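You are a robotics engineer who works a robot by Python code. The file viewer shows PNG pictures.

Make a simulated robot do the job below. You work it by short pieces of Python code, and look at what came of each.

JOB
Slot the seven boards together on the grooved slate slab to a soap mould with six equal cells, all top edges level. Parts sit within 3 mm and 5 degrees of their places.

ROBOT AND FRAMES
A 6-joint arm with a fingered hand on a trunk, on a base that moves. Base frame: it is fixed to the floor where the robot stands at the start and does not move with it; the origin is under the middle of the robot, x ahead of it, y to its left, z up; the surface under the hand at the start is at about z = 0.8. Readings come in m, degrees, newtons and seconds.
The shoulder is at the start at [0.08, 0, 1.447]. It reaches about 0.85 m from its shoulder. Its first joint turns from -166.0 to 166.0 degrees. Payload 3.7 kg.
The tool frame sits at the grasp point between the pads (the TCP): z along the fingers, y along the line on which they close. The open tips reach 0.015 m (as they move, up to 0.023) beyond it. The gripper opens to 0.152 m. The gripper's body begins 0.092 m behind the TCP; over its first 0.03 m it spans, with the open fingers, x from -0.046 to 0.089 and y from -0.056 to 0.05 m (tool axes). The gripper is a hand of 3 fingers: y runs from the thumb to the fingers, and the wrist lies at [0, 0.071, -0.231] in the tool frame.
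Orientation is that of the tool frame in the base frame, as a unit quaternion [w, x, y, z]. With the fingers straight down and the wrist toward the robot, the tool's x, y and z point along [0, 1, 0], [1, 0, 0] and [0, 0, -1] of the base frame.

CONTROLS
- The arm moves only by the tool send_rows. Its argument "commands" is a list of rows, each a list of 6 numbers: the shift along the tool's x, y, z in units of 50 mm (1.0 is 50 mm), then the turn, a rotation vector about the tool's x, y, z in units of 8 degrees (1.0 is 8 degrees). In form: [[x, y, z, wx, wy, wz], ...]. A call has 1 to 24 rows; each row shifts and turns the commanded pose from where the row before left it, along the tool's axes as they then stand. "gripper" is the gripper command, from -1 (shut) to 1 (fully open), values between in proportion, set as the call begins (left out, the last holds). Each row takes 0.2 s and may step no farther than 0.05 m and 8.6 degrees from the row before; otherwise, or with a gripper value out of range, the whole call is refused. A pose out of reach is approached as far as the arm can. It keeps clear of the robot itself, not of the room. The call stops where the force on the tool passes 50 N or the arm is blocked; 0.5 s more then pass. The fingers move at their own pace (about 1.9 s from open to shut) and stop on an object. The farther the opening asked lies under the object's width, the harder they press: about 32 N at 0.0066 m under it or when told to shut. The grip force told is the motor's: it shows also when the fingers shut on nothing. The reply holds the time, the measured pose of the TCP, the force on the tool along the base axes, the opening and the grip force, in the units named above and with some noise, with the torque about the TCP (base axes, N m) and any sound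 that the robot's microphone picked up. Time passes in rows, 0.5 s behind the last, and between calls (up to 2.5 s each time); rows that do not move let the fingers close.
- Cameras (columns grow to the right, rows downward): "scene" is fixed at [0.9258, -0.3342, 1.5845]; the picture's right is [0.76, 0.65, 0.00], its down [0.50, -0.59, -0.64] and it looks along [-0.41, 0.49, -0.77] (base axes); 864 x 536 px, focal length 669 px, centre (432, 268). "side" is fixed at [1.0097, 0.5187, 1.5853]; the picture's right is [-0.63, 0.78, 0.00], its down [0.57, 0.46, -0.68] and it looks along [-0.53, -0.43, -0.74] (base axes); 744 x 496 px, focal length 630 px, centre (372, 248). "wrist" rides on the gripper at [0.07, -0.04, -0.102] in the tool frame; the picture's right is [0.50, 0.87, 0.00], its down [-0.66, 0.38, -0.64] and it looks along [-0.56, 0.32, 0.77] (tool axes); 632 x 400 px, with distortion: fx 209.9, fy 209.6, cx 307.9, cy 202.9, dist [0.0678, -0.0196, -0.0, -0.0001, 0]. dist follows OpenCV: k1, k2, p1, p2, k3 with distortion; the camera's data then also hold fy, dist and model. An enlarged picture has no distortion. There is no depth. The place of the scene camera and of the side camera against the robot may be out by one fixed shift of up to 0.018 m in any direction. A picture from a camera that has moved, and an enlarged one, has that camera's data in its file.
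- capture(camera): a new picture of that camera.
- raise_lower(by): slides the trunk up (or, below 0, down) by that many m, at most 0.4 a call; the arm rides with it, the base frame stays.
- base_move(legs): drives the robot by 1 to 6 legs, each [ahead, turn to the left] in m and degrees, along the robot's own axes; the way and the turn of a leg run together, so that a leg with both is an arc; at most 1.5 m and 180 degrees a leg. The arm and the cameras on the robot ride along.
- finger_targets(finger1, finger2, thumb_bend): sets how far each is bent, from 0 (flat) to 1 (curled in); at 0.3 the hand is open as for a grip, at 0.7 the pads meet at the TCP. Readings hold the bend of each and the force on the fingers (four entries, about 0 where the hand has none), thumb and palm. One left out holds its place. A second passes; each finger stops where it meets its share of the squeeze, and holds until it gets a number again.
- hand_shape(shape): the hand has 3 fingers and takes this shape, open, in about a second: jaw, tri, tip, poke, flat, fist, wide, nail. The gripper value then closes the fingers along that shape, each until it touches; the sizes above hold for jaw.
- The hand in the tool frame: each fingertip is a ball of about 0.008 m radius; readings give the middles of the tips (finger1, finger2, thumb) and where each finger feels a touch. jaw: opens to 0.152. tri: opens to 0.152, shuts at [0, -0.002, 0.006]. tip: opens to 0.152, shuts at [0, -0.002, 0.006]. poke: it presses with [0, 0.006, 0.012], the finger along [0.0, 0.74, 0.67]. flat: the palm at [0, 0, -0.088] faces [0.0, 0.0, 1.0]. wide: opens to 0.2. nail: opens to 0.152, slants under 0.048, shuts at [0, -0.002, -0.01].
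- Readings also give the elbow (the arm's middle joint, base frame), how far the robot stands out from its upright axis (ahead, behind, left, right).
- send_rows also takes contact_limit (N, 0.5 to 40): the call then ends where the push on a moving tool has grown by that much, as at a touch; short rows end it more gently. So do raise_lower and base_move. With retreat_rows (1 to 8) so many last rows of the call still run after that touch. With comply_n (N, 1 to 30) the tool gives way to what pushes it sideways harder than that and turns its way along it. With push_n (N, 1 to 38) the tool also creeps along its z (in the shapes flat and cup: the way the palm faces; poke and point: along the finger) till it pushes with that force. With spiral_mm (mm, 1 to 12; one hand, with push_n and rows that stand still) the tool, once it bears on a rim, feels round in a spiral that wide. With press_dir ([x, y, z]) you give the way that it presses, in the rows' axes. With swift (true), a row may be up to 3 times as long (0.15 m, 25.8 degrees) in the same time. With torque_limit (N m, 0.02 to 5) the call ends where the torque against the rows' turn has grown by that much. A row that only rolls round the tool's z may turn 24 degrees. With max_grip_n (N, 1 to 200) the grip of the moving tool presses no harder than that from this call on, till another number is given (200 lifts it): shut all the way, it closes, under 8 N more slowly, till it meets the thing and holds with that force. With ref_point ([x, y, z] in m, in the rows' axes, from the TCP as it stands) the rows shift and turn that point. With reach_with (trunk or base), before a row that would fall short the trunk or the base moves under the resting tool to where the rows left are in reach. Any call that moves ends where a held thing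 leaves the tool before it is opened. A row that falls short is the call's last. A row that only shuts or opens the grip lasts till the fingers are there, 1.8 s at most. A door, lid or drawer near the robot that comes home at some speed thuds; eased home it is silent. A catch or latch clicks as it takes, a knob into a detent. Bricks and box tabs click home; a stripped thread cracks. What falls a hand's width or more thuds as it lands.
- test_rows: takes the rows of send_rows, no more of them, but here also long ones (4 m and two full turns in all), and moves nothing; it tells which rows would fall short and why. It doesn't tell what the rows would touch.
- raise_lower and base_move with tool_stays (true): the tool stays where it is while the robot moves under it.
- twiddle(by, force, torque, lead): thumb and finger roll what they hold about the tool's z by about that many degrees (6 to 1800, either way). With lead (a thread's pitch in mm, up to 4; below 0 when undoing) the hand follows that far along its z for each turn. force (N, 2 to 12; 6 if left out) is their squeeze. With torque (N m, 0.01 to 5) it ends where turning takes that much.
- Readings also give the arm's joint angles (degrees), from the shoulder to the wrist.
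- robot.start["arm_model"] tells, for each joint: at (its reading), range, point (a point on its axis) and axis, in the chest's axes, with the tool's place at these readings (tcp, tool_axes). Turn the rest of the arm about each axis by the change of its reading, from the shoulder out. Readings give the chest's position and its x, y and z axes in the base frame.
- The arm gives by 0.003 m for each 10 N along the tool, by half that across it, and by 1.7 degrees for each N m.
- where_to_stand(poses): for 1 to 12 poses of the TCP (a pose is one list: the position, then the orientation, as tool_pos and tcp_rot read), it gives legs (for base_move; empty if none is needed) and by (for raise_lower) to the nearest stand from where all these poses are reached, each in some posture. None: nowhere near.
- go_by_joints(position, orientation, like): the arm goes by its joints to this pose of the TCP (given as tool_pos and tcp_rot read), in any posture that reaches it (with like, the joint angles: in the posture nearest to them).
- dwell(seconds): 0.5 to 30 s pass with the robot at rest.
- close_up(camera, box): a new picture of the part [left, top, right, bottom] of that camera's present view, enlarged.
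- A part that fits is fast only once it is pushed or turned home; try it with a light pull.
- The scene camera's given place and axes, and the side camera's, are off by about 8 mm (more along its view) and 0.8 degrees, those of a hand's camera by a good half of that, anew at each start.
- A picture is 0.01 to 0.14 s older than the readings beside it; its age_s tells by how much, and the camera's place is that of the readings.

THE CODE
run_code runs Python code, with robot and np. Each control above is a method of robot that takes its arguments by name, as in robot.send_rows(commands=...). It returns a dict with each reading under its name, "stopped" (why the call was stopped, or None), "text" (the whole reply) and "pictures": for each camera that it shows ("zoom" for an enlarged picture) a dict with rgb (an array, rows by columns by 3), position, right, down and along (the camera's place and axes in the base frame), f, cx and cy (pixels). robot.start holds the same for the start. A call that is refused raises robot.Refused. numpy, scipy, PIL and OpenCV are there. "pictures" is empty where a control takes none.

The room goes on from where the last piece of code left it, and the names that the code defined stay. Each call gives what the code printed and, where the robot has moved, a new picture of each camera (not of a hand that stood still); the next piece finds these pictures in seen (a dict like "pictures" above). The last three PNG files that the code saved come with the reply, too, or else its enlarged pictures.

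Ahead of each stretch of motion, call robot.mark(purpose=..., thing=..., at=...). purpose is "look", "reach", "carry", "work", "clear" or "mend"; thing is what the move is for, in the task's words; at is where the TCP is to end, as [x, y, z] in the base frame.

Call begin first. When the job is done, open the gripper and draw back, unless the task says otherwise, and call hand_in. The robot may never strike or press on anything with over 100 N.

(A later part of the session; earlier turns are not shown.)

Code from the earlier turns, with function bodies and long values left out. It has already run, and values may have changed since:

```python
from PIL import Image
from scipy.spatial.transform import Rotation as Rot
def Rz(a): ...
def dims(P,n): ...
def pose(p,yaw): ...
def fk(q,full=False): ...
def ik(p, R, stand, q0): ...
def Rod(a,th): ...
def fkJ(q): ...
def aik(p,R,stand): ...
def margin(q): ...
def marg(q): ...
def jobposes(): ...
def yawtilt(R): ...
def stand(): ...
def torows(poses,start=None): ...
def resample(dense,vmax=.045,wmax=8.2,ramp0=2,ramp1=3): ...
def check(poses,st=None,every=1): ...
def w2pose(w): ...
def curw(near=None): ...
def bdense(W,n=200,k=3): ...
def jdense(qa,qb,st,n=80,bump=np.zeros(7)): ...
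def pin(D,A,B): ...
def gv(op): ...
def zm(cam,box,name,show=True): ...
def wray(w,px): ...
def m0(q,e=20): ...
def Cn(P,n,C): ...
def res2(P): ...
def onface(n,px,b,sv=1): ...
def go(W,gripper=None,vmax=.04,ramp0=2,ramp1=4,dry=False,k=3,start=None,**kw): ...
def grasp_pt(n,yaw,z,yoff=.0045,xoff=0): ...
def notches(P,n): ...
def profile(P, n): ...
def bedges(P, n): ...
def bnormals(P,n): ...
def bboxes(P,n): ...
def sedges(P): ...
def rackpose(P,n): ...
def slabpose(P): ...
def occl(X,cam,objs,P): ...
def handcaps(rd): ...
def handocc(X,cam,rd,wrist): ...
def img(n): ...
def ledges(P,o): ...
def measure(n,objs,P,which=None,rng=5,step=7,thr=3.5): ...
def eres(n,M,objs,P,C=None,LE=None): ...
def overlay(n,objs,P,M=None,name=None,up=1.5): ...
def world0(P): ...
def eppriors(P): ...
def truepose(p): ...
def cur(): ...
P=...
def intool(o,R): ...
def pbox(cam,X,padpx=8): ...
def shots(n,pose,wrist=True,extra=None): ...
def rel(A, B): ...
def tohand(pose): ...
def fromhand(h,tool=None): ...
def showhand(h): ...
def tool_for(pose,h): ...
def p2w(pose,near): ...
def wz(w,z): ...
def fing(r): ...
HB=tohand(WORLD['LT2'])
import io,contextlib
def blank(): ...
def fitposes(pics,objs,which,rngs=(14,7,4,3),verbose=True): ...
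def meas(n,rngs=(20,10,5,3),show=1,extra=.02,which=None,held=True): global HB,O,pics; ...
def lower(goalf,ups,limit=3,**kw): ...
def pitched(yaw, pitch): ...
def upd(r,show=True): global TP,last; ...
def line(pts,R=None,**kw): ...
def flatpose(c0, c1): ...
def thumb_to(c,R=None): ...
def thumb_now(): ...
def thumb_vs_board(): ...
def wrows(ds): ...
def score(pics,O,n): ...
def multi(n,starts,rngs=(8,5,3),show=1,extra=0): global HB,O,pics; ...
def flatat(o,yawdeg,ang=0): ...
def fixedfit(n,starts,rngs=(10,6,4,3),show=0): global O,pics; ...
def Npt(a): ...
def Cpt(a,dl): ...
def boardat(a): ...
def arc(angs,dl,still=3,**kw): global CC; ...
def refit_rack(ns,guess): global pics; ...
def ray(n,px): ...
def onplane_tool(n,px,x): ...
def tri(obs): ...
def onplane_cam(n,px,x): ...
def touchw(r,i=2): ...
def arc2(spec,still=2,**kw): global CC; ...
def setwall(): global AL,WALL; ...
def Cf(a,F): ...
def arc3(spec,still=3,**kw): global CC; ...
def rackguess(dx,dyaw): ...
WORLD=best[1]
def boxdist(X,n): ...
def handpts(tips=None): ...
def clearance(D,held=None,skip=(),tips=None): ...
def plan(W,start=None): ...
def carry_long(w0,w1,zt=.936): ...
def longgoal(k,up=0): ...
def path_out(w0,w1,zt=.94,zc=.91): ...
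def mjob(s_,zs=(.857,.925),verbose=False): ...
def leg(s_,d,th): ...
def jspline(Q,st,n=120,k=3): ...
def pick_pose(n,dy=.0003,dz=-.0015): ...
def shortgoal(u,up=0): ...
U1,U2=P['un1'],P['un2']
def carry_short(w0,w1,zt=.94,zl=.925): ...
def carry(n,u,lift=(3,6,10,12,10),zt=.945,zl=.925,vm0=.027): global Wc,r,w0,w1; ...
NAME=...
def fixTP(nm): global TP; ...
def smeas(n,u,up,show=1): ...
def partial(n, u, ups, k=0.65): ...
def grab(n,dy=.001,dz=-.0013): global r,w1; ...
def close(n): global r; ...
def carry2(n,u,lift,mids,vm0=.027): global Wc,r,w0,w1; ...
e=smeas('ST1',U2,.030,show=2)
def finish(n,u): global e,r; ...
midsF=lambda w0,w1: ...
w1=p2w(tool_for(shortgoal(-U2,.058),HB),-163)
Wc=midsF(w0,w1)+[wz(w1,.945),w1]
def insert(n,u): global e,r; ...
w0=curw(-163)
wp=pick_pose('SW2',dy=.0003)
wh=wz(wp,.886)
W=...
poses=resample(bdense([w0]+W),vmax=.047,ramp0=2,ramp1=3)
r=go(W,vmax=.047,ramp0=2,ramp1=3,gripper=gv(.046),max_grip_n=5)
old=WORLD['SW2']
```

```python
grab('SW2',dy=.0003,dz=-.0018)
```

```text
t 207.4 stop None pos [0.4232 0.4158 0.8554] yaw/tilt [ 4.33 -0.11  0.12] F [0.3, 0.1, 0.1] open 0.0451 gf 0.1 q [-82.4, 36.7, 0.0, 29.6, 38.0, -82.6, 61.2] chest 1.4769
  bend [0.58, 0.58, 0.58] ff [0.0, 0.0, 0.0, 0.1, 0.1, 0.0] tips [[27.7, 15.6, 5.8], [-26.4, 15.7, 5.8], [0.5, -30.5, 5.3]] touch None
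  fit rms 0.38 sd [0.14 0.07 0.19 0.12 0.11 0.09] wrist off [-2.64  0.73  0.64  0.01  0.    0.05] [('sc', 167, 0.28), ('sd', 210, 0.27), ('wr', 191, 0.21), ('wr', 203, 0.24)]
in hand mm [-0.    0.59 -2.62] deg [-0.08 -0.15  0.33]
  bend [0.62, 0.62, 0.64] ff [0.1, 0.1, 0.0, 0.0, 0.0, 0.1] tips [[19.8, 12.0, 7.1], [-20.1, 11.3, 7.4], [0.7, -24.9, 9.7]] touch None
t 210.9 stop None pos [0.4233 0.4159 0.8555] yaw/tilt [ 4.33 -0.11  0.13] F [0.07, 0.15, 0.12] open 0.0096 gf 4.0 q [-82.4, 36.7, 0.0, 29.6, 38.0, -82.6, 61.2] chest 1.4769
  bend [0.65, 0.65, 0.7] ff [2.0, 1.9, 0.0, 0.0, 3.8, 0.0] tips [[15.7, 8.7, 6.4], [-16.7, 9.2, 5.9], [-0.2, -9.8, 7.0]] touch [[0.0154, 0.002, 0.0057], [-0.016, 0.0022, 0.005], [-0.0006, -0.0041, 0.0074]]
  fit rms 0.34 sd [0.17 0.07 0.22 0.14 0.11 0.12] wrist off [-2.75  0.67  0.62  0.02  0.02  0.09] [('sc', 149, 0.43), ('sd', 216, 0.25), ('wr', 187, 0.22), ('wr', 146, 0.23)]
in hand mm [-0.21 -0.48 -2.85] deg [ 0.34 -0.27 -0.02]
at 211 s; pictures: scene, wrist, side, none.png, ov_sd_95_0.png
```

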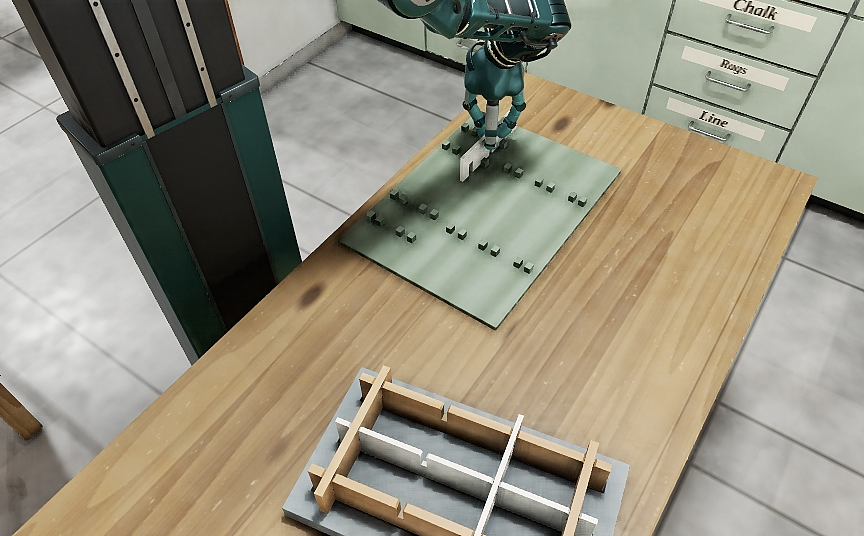

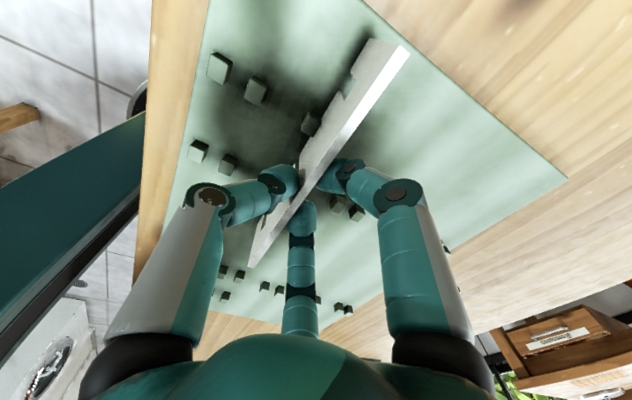

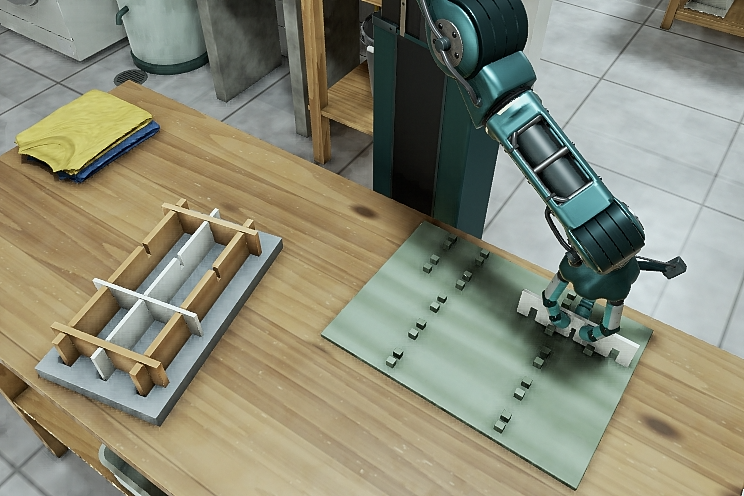

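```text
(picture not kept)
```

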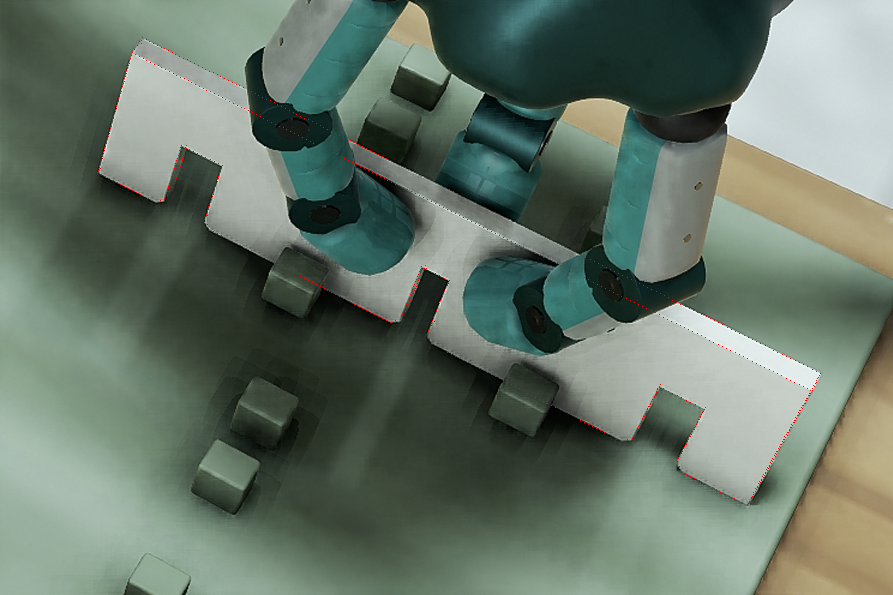

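```python
midsG=lambda w0,w1:[np.array([w0[0]+.008,w0[1]-.008,.905,1,0,0]),np.array([.555,.27,.935,-50,0,0]),np.array([.68,.06,.95,-118,0,0])]
w0=wz(curw(4),.884); w1=p2w(tool_for(shortgoal(-U1,.058),HB),-163); Wc=midsG(w0,w1)+[wz(w1,.945),w1]
clearance(plan(Wc,start=w0),held='SW2'); poses=resample(bdense([w0]+Wc),vmax=.031,ramp0=1,ramp1=3); print(len(poses),min(marg(aik(*p_,stand())) for p_ in poses))
assert min(marg(aik(*p_,stand())) for p_ in poses)>3
carry2('SW2',-U1,(3,6,10,9),midsG)
```

```text
clearance mm: {'board-LT1': (np.float64(8.8), 99), 'board-LT2': (np.float64(8.8), 99), 'board-LW': (np.float64(8.7), 99)} of 100
23 17.660572101162003
t 212.2 stop None pos [0.4234 0.4166 0.8819] yaw/tilt [ 4.35 -0.03  0.21] F [0.1, -0.7, -0.7] open 0.0096 gf 3.7 q [-82.4, 32.4, 0.0, 44.5, 37.7, -90.9, 67.6] chest 1.4769
  bend [0.65, 0.65, 0.7] ff [2.0, 1.9, 0.0, 0.0, 3.9, 0.0] tips [[15.5, 9.0, 7.2], [-16.7, 9.2, 5.9], [-0.2, -9.8, 7.0]] touch [[0.0159, 0.0016, 0.0066], [-0.016, 0.0022, 0.0055], [-0.0002, -0.0035, 0.0066]]
  fit rms 0.35 sd [0.21 0.08 0.24 0.16 0.12 0.14] wrist off [-2.97  0.31  0.17 -0.11  0.21  0.13] [('sc', 163, 0.44), ('sd', 223, 0.24), ('wr', 189, 0.24), ('wr', 147, 0.25)]
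in hand mm [ 0.   -0.35 -2.68] deg [ 0.24 -0.37 -0.07]
  clearance mm: {'board-LT1': (np.float64(8.8), 99), 'board-LT2': (np.float64(8.8), 99), 'board-LW': (np.float64(8.7), 99)} of 100
0.028999999999999998 24
t 217.3 stop None pos [ 0.7097 -0.0999  0.9294] yaw/tilt [-163.31    0.     -0.09] F [-0.6, 0.4, -1.3] open 0.0096 gf 4.1 q [13.9, -3.8, 0.0, 107.2, 24.0, -71.2, 142.0] chest 1.4769
  bend [0.65, 0.65, 0.7] ff [2.1, 2.0, 0.0, 0.1, 4.0, 0.1] tips [[15.5, 9.0, 7.2], [-16.7, 9.2, 5.9], [-0.2, -9.8, 7.0]] touch [[0.0156, 0.0026, 0.0065], [-0.0164, 0.0019, 0.0065], [-0.0005, -0.0039, 0.0076]]
  fit rms 0.41 sd [0.06 0.06 0.11 0.08 0.08 0.04] wrist off [-1.05  2.01  1.63  0.03  0.01 -0.1 ] [('sc', 140, 0.52), ('sd', 264, 0.26), ('wr', 184, 0.21), ('wr', 134, 0.12)]
in hand mm [-0.21  0.   -2.54] deg [ 0.55 -0.11 -0.18]
vs goal (array([-1.15, -3.85, 58.23]), array([ 0.56,  0.19, -0.38]))
at 217 s; pictures: scene, wrist, side, none.png, ov_sd_97_0.png, ov_wr_97_0.png
```

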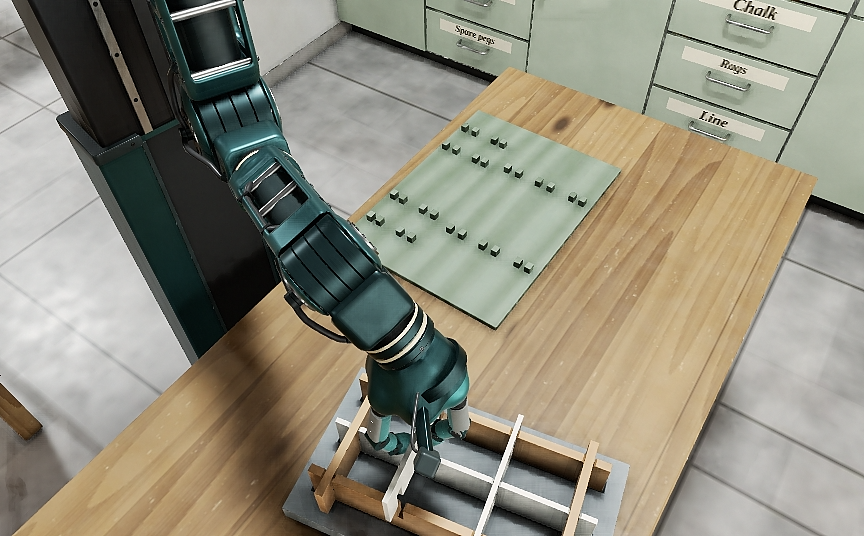

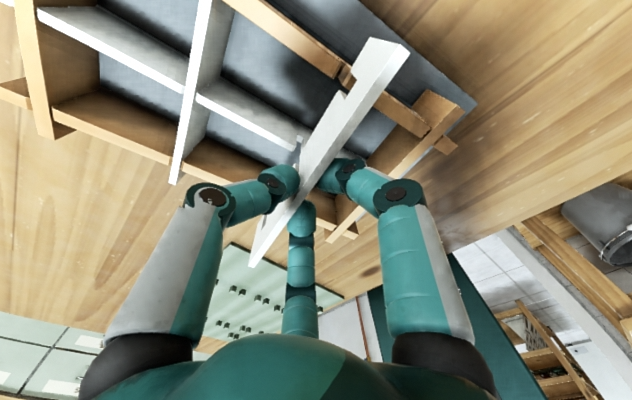

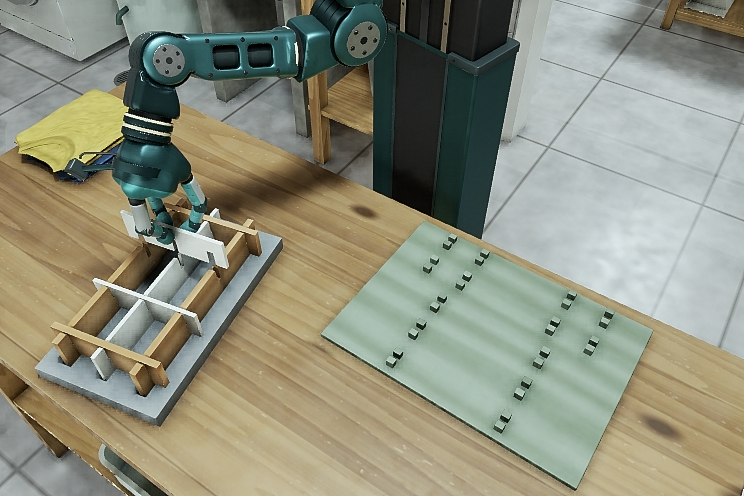

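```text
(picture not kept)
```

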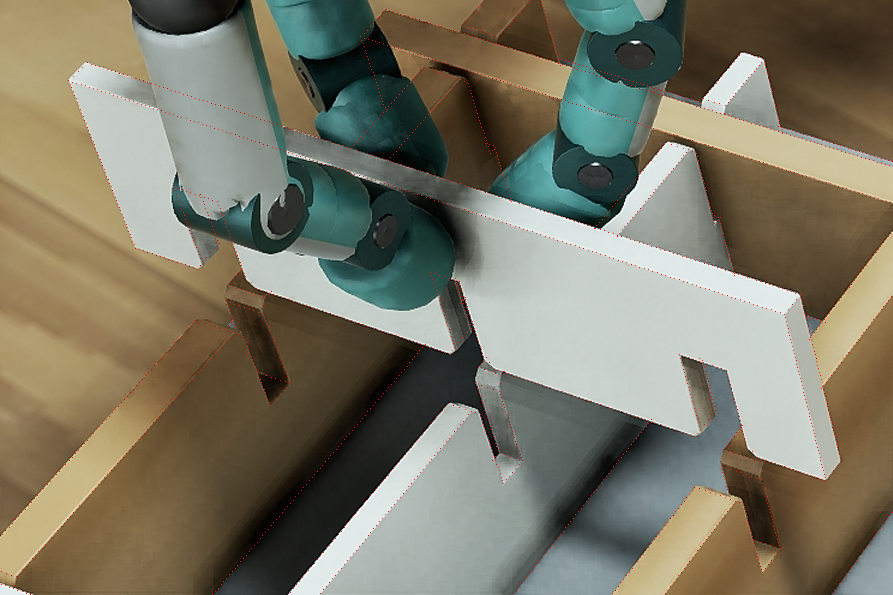

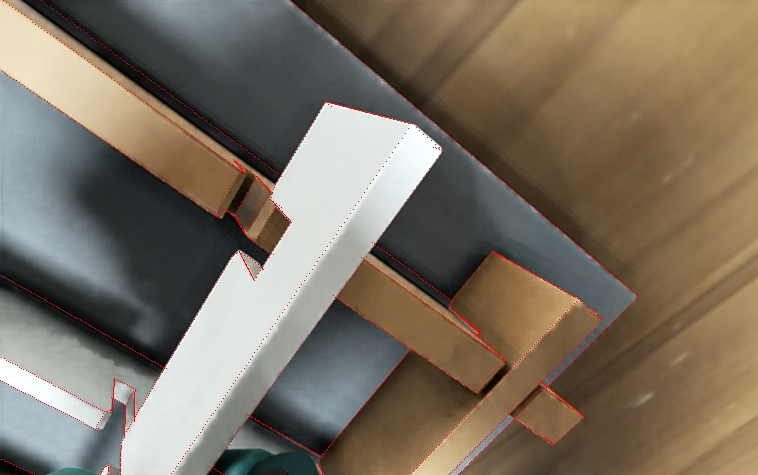

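```python
n_,u_='SW2',-U1
robot.mark(purpose='carry',thing=NAME[n_],at=[float(v) for v in tool_for(shortgoal(u_,.0175-HB[0][2]),HB)[0]])
r=lower(partial(n_,u_,0,k=.92),[.056,.052,.047,.041,.035,.030],limit=1.8); fing(r)
e=smeas(n_,u_,.030,show=0)
assert r['stopped'] is None and max(abs(e[0][:2]))<2 and abs(e[0][2]-30)<2.5 and max(abs(e[1]))<1.5,'check'
finish(n_,u_)
```

```text
t 219.0 stop None pos [ 0.7141 -0.0992  0.9012] yaw/tilt [-162.79   -0.52    0.22] F [-0.5, -0.9, -1.2] open 0.0096 gf 3.7 q [13.3, -3.1, 0.0, 100.3, 24.5, -65.8, 139.4] chest 1.4769
  bend [0.65, 0.65, 0.7] ff [1.9, 1.9, 0.1, 0.0, 3.9, 0.0] tips [[15.5, 9.0, 7.2], [-16.7, 9.2, 5.9], [-0.2, -9.8, 7.0]] touch [[0.0159, 0.0021, 0.006], [-0.0163, 0.0019, 0.0056], [0.0, -0.0043, 0.007]]
  fit rms 0.44 sd [0.06 0.06 0.12 0.09 0.08 0.03] wrist off [-1.14  1.42  1.67  0.03 -0.06 -0.07] [('sc', 143, 0.45), ('sd', 236, 0.27), ('wr', 183, 0.2), ('wr', 132, 0.15)]
in hand mm [-0.11 -0.07 -2.64] deg [ 0.6  -0.13 -0.18]
vs goal (array([ 0.14,  0.8 , 29.98]), array([ 0.08, -0.09,  0.14]))
t 220.1 stop None pos [ 0.7139 -0.0992  0.8916] yaw/tilt [-162.73   -0.61    0.19] F [0.1, -0.3, -0.5] open 0.0095 gf 4.5 q [13.3, -3.1, 0.0, 98.1, 24.9, -63.8, 138.4] chest 1.4769
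  bend [0.65, 0.65, 0.7] ff [2.2, 2.0, 0.1, 0.0, 3.9, 0.0] tips [[15.5, 9.0, 7.2], [-16.7, 9.2, 5.9], [-0.2, -9.8, 7.0]] touch [[0.0162, 0.0027, 0.0076], [-0.0152, 0.0017, 0.0056], [-0.0006, -0.0042, 0.0068]]
  fit rms 0.45 sd [0.06 0.06 0.12 0.09 0.08 0.03] wrist off [-1.04  0.93  1.73  0.09 -0.13 -0.03] [('sc', 126, 0.31), ('sd', 218, 0.25), ('wr', 167, 0.29), ('wr', 123, 0.18)]
in hand mm [-0.11 -0.11 -2.59] deg [ 0.08 -0.07 -0.02]
vs goal (array([-0.03,  0.51, 19.96]), array([-0.53, -0.12,  0.05]))
t 221.3 stop None pos [ 0.7149 -0.0993  0.8911] yaw/tilt [-162.77   -1.03    0.49] F [0.14, 0.06, -0.25] open 0.0199 gf 0.1 q [13.0, -2.9, 0.0, 98.1, 24.3, -64.0, 138.9] chest 1.4769
  bend [0.62, 0.62, 0.67] ff [0.0, 0.0, 0.1, 0.0, 0.0, 0.1] tips [[20.9, 11.8, 6.9], [-21.2, 11.8, 5.7], [-0.2, -16.3, 6.6]] touch None
  fit rms 0.37 sd [0.06 0.06 0.13 0.1  0.1  0.04] wrist off [-0.11  2.37  1.36 -0.06 -0.12 -0.06] [('sc', 93, 0.23), ('sd', 197, 0.23), ('wr', 163, 0.24), ('wr', 100, 0.19)]
in hand mm [-0.51  0.59 17.36] deg [ 2.17 -0.53  0.08]
vs goal (array([-0.12, -0.14, -0.02]), array([ 1.14,  0.04, -0.08]))
at 221 s; pictures: scene, wrist, side, none.png, ov_sd_100_0.png, ov_wr_100_0.png
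```

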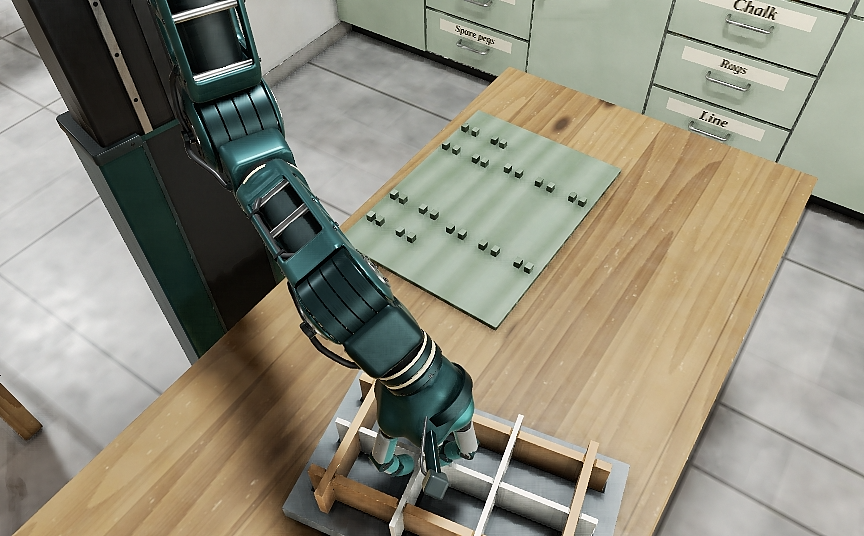

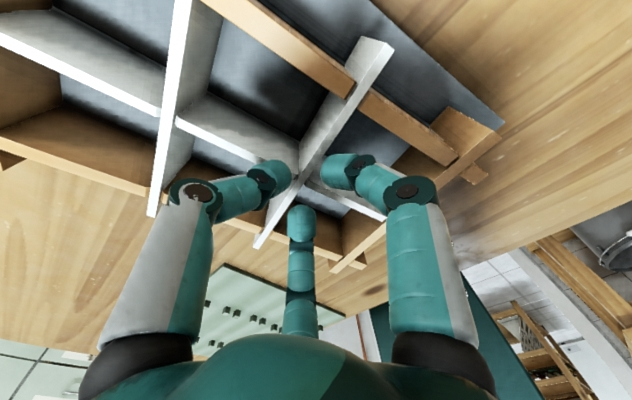

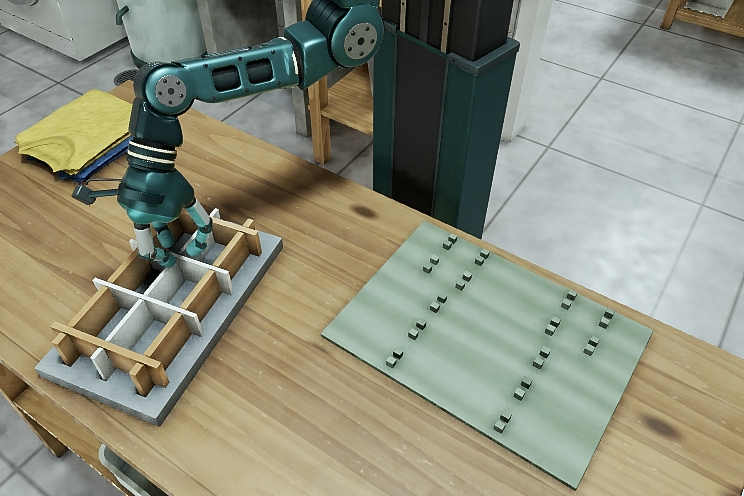

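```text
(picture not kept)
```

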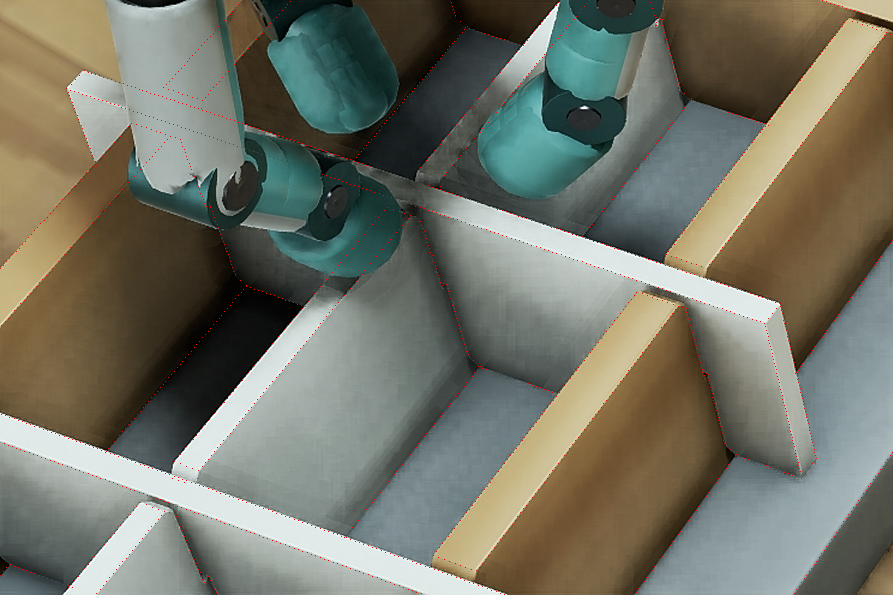

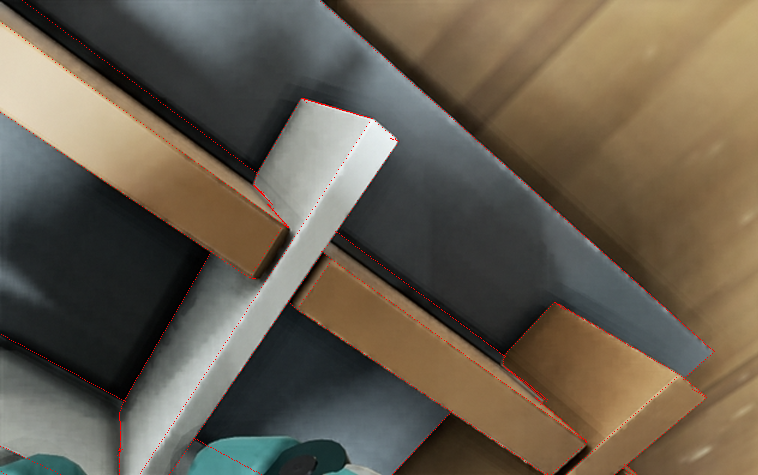

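```python
w0=curw(-163); we=np.array([.66,-.02,1.02,-155,0,0])
W=[wz(w0,.92),wz(w0,.97),we]
poses=resample(bdense([w0]+W),vmax=.04,ramp0=1,ramp1=2); check(poses)
robot.mark(purpose='clear',thing='soap mould',at=[float(v) for v in we[:3]])
r=go(W,vmax=.04,ramp0=1,ramp1=2,gripper=1.0,max_grip_n=200); fing(r)
```

```text
0 [ 0.713 -0.097  0.91 ] [-163.   -1.    0.] [ 13.  -3.   0. 103.  23. -68. 141.] 31
1 [ 0.707 -0.088  0.946] [-162.   -1.    0.] [ 12.  -4.   0. 111.  22. -75. 144.] 28
2 [ 0.695 -0.07   0.976] [-160.   -1.    0.] [  9.  -6.   0. 120.  22. -81. 147.] 25
3 [ 0.678 -0.047  1.   ] [-158.   -0.    0.] [  5.  -8.   0. 127.  21. -85. 151.] 20
4 [ 0.666 -0.029  1.014] [-156.   -0.    0.] [  2.  -9.   0. 132.  20. -87. 153.] 15
5 [ 0.66 -0.02  1.02] [-155.    0.   -0.] [  1. -10.   0. 134.  20. -88. 154.] 13
t 223.0 stop None pos [ 0.659  -0.0233  1.0211] yaw/tilt [-155.01    0.2    -0.26] F [0.1, 0.4, -0.7] open 0.1507 gf 0.2 q [1.7, -10.0, 0.0, 133.9, 20.7, -88.7, 153.3] chest 1.4769
  bend [0.3, 0.3, 0.31] ff [0.1, 0.1, 0.0, 0.0, 0.0, 0.0] tips [[73.1, 42.5, 5.3], [-73.1, 41.8, 5.5], [0.1, -85.1, 5.7]] touch None
at 223 s; pictures: scene, wrist, side
```

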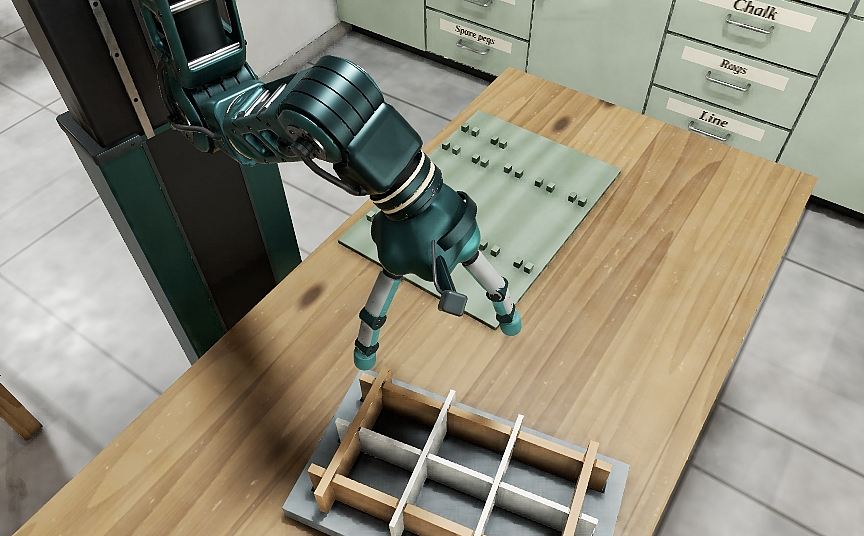

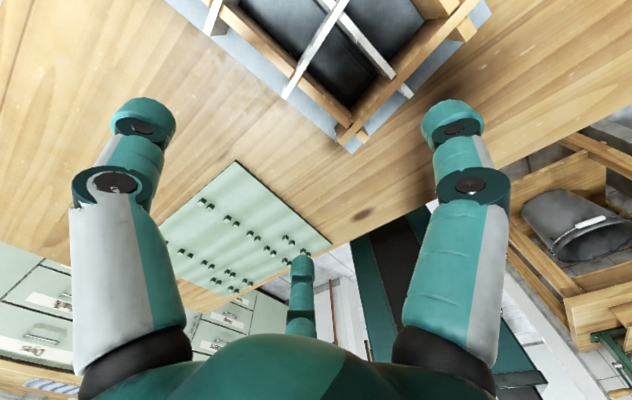

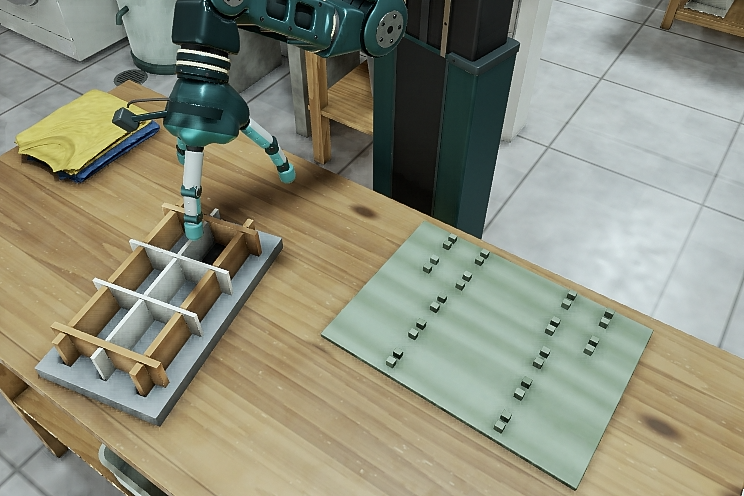

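```python
for n in('LT2','LW','LT1','ST2','SW2','SW1','ST1'):
    with contextlib.redirect_stdout(io.StringIO()): fixedfit(n,[WORLD[n]],rngs=(6,4,3))
    o_,R_=WORLD[n]; L_=dims(P,n)[0]
    Rn=WORLD['slab'][1]@(np.eye(3) if n[0]=='L' else Rz(-np.pi/2))
    print(n,'u,v,top mm',rel(WORLD[n],WORLD['slab'])[0],'deg',np.round(np.degrees(Rot.from_matrix(Rn.T@R_).as_rotvec()),2),'end tops',[round((o_+R_@[s_*L_/2,0,0])[2]*1e3,1) for s_ in(-1,1)])
c_=robot.close_up(camera='side',box=[20,180,300,440]); Image.fromarray(c_['pictures']['zoom']['rgb']).save('final_side.png')
c_=robot.close_up(camera='scene',box=[270,350,650,536]); Image.fromarray(c_['pictures']['zoom']['rgb']).save('final_scene.png')
```

```text
LT2 u,v,top mm [ 0.14 62.16 50.07] deg [-0.28 -0.02 -0.01] end tops [np.float64(873.6), np.float64(873.7)]
LW u,v,top mm [ 0.21 -0.11 50.12] deg [-0.18 -0.03 -0.04] end tops [np.float64(873.7), np.float64(873.8)]
LT1 u,v,top mm [  0.27 -61.59  50.08] deg [-0.09 -0.01 -0.01] end tops [np.float64(873.7), np.float64(873.7)]
ST2 u,v,top mm [-127.79   -0.09   50.09] deg [-0.12 -0.12  0.04] end tops [np.float64(873.5), np.float64(873.9)]
SW2 u,v,top mm [-41.87   0.18  49.94] deg [ 1.12 -0.03 -0.03] end tops [np.float64(873.5), np.float64(873.6)]
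SW1 u,v,top mm [42.11 -0.05 50.03] deg [-1.19  0.04  0.  ] end tops [np.float64(873.7), np.float64(873.6)]
ST1 u,v,top mm [127.52   0.17  50.05] deg [-0.11 -0.04  0.02] end tops [np.float64(873.6), np.float64(873.7)]
at 223 s; pictures: none.png, final_side.png, final_scene.png
```

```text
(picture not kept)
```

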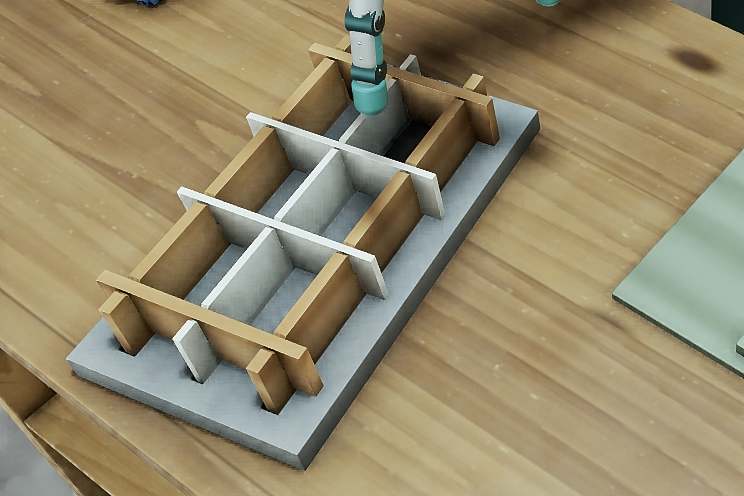

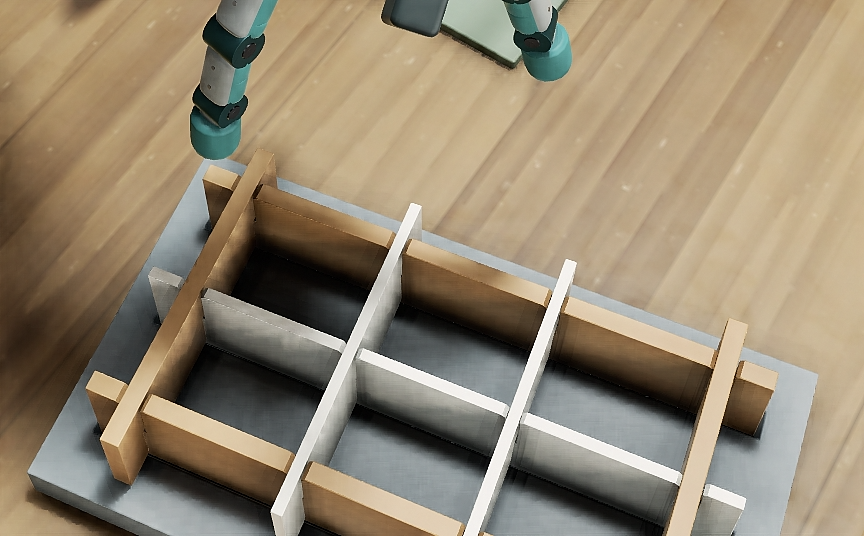

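Request:
hand_in()

```text
Handed in.
```

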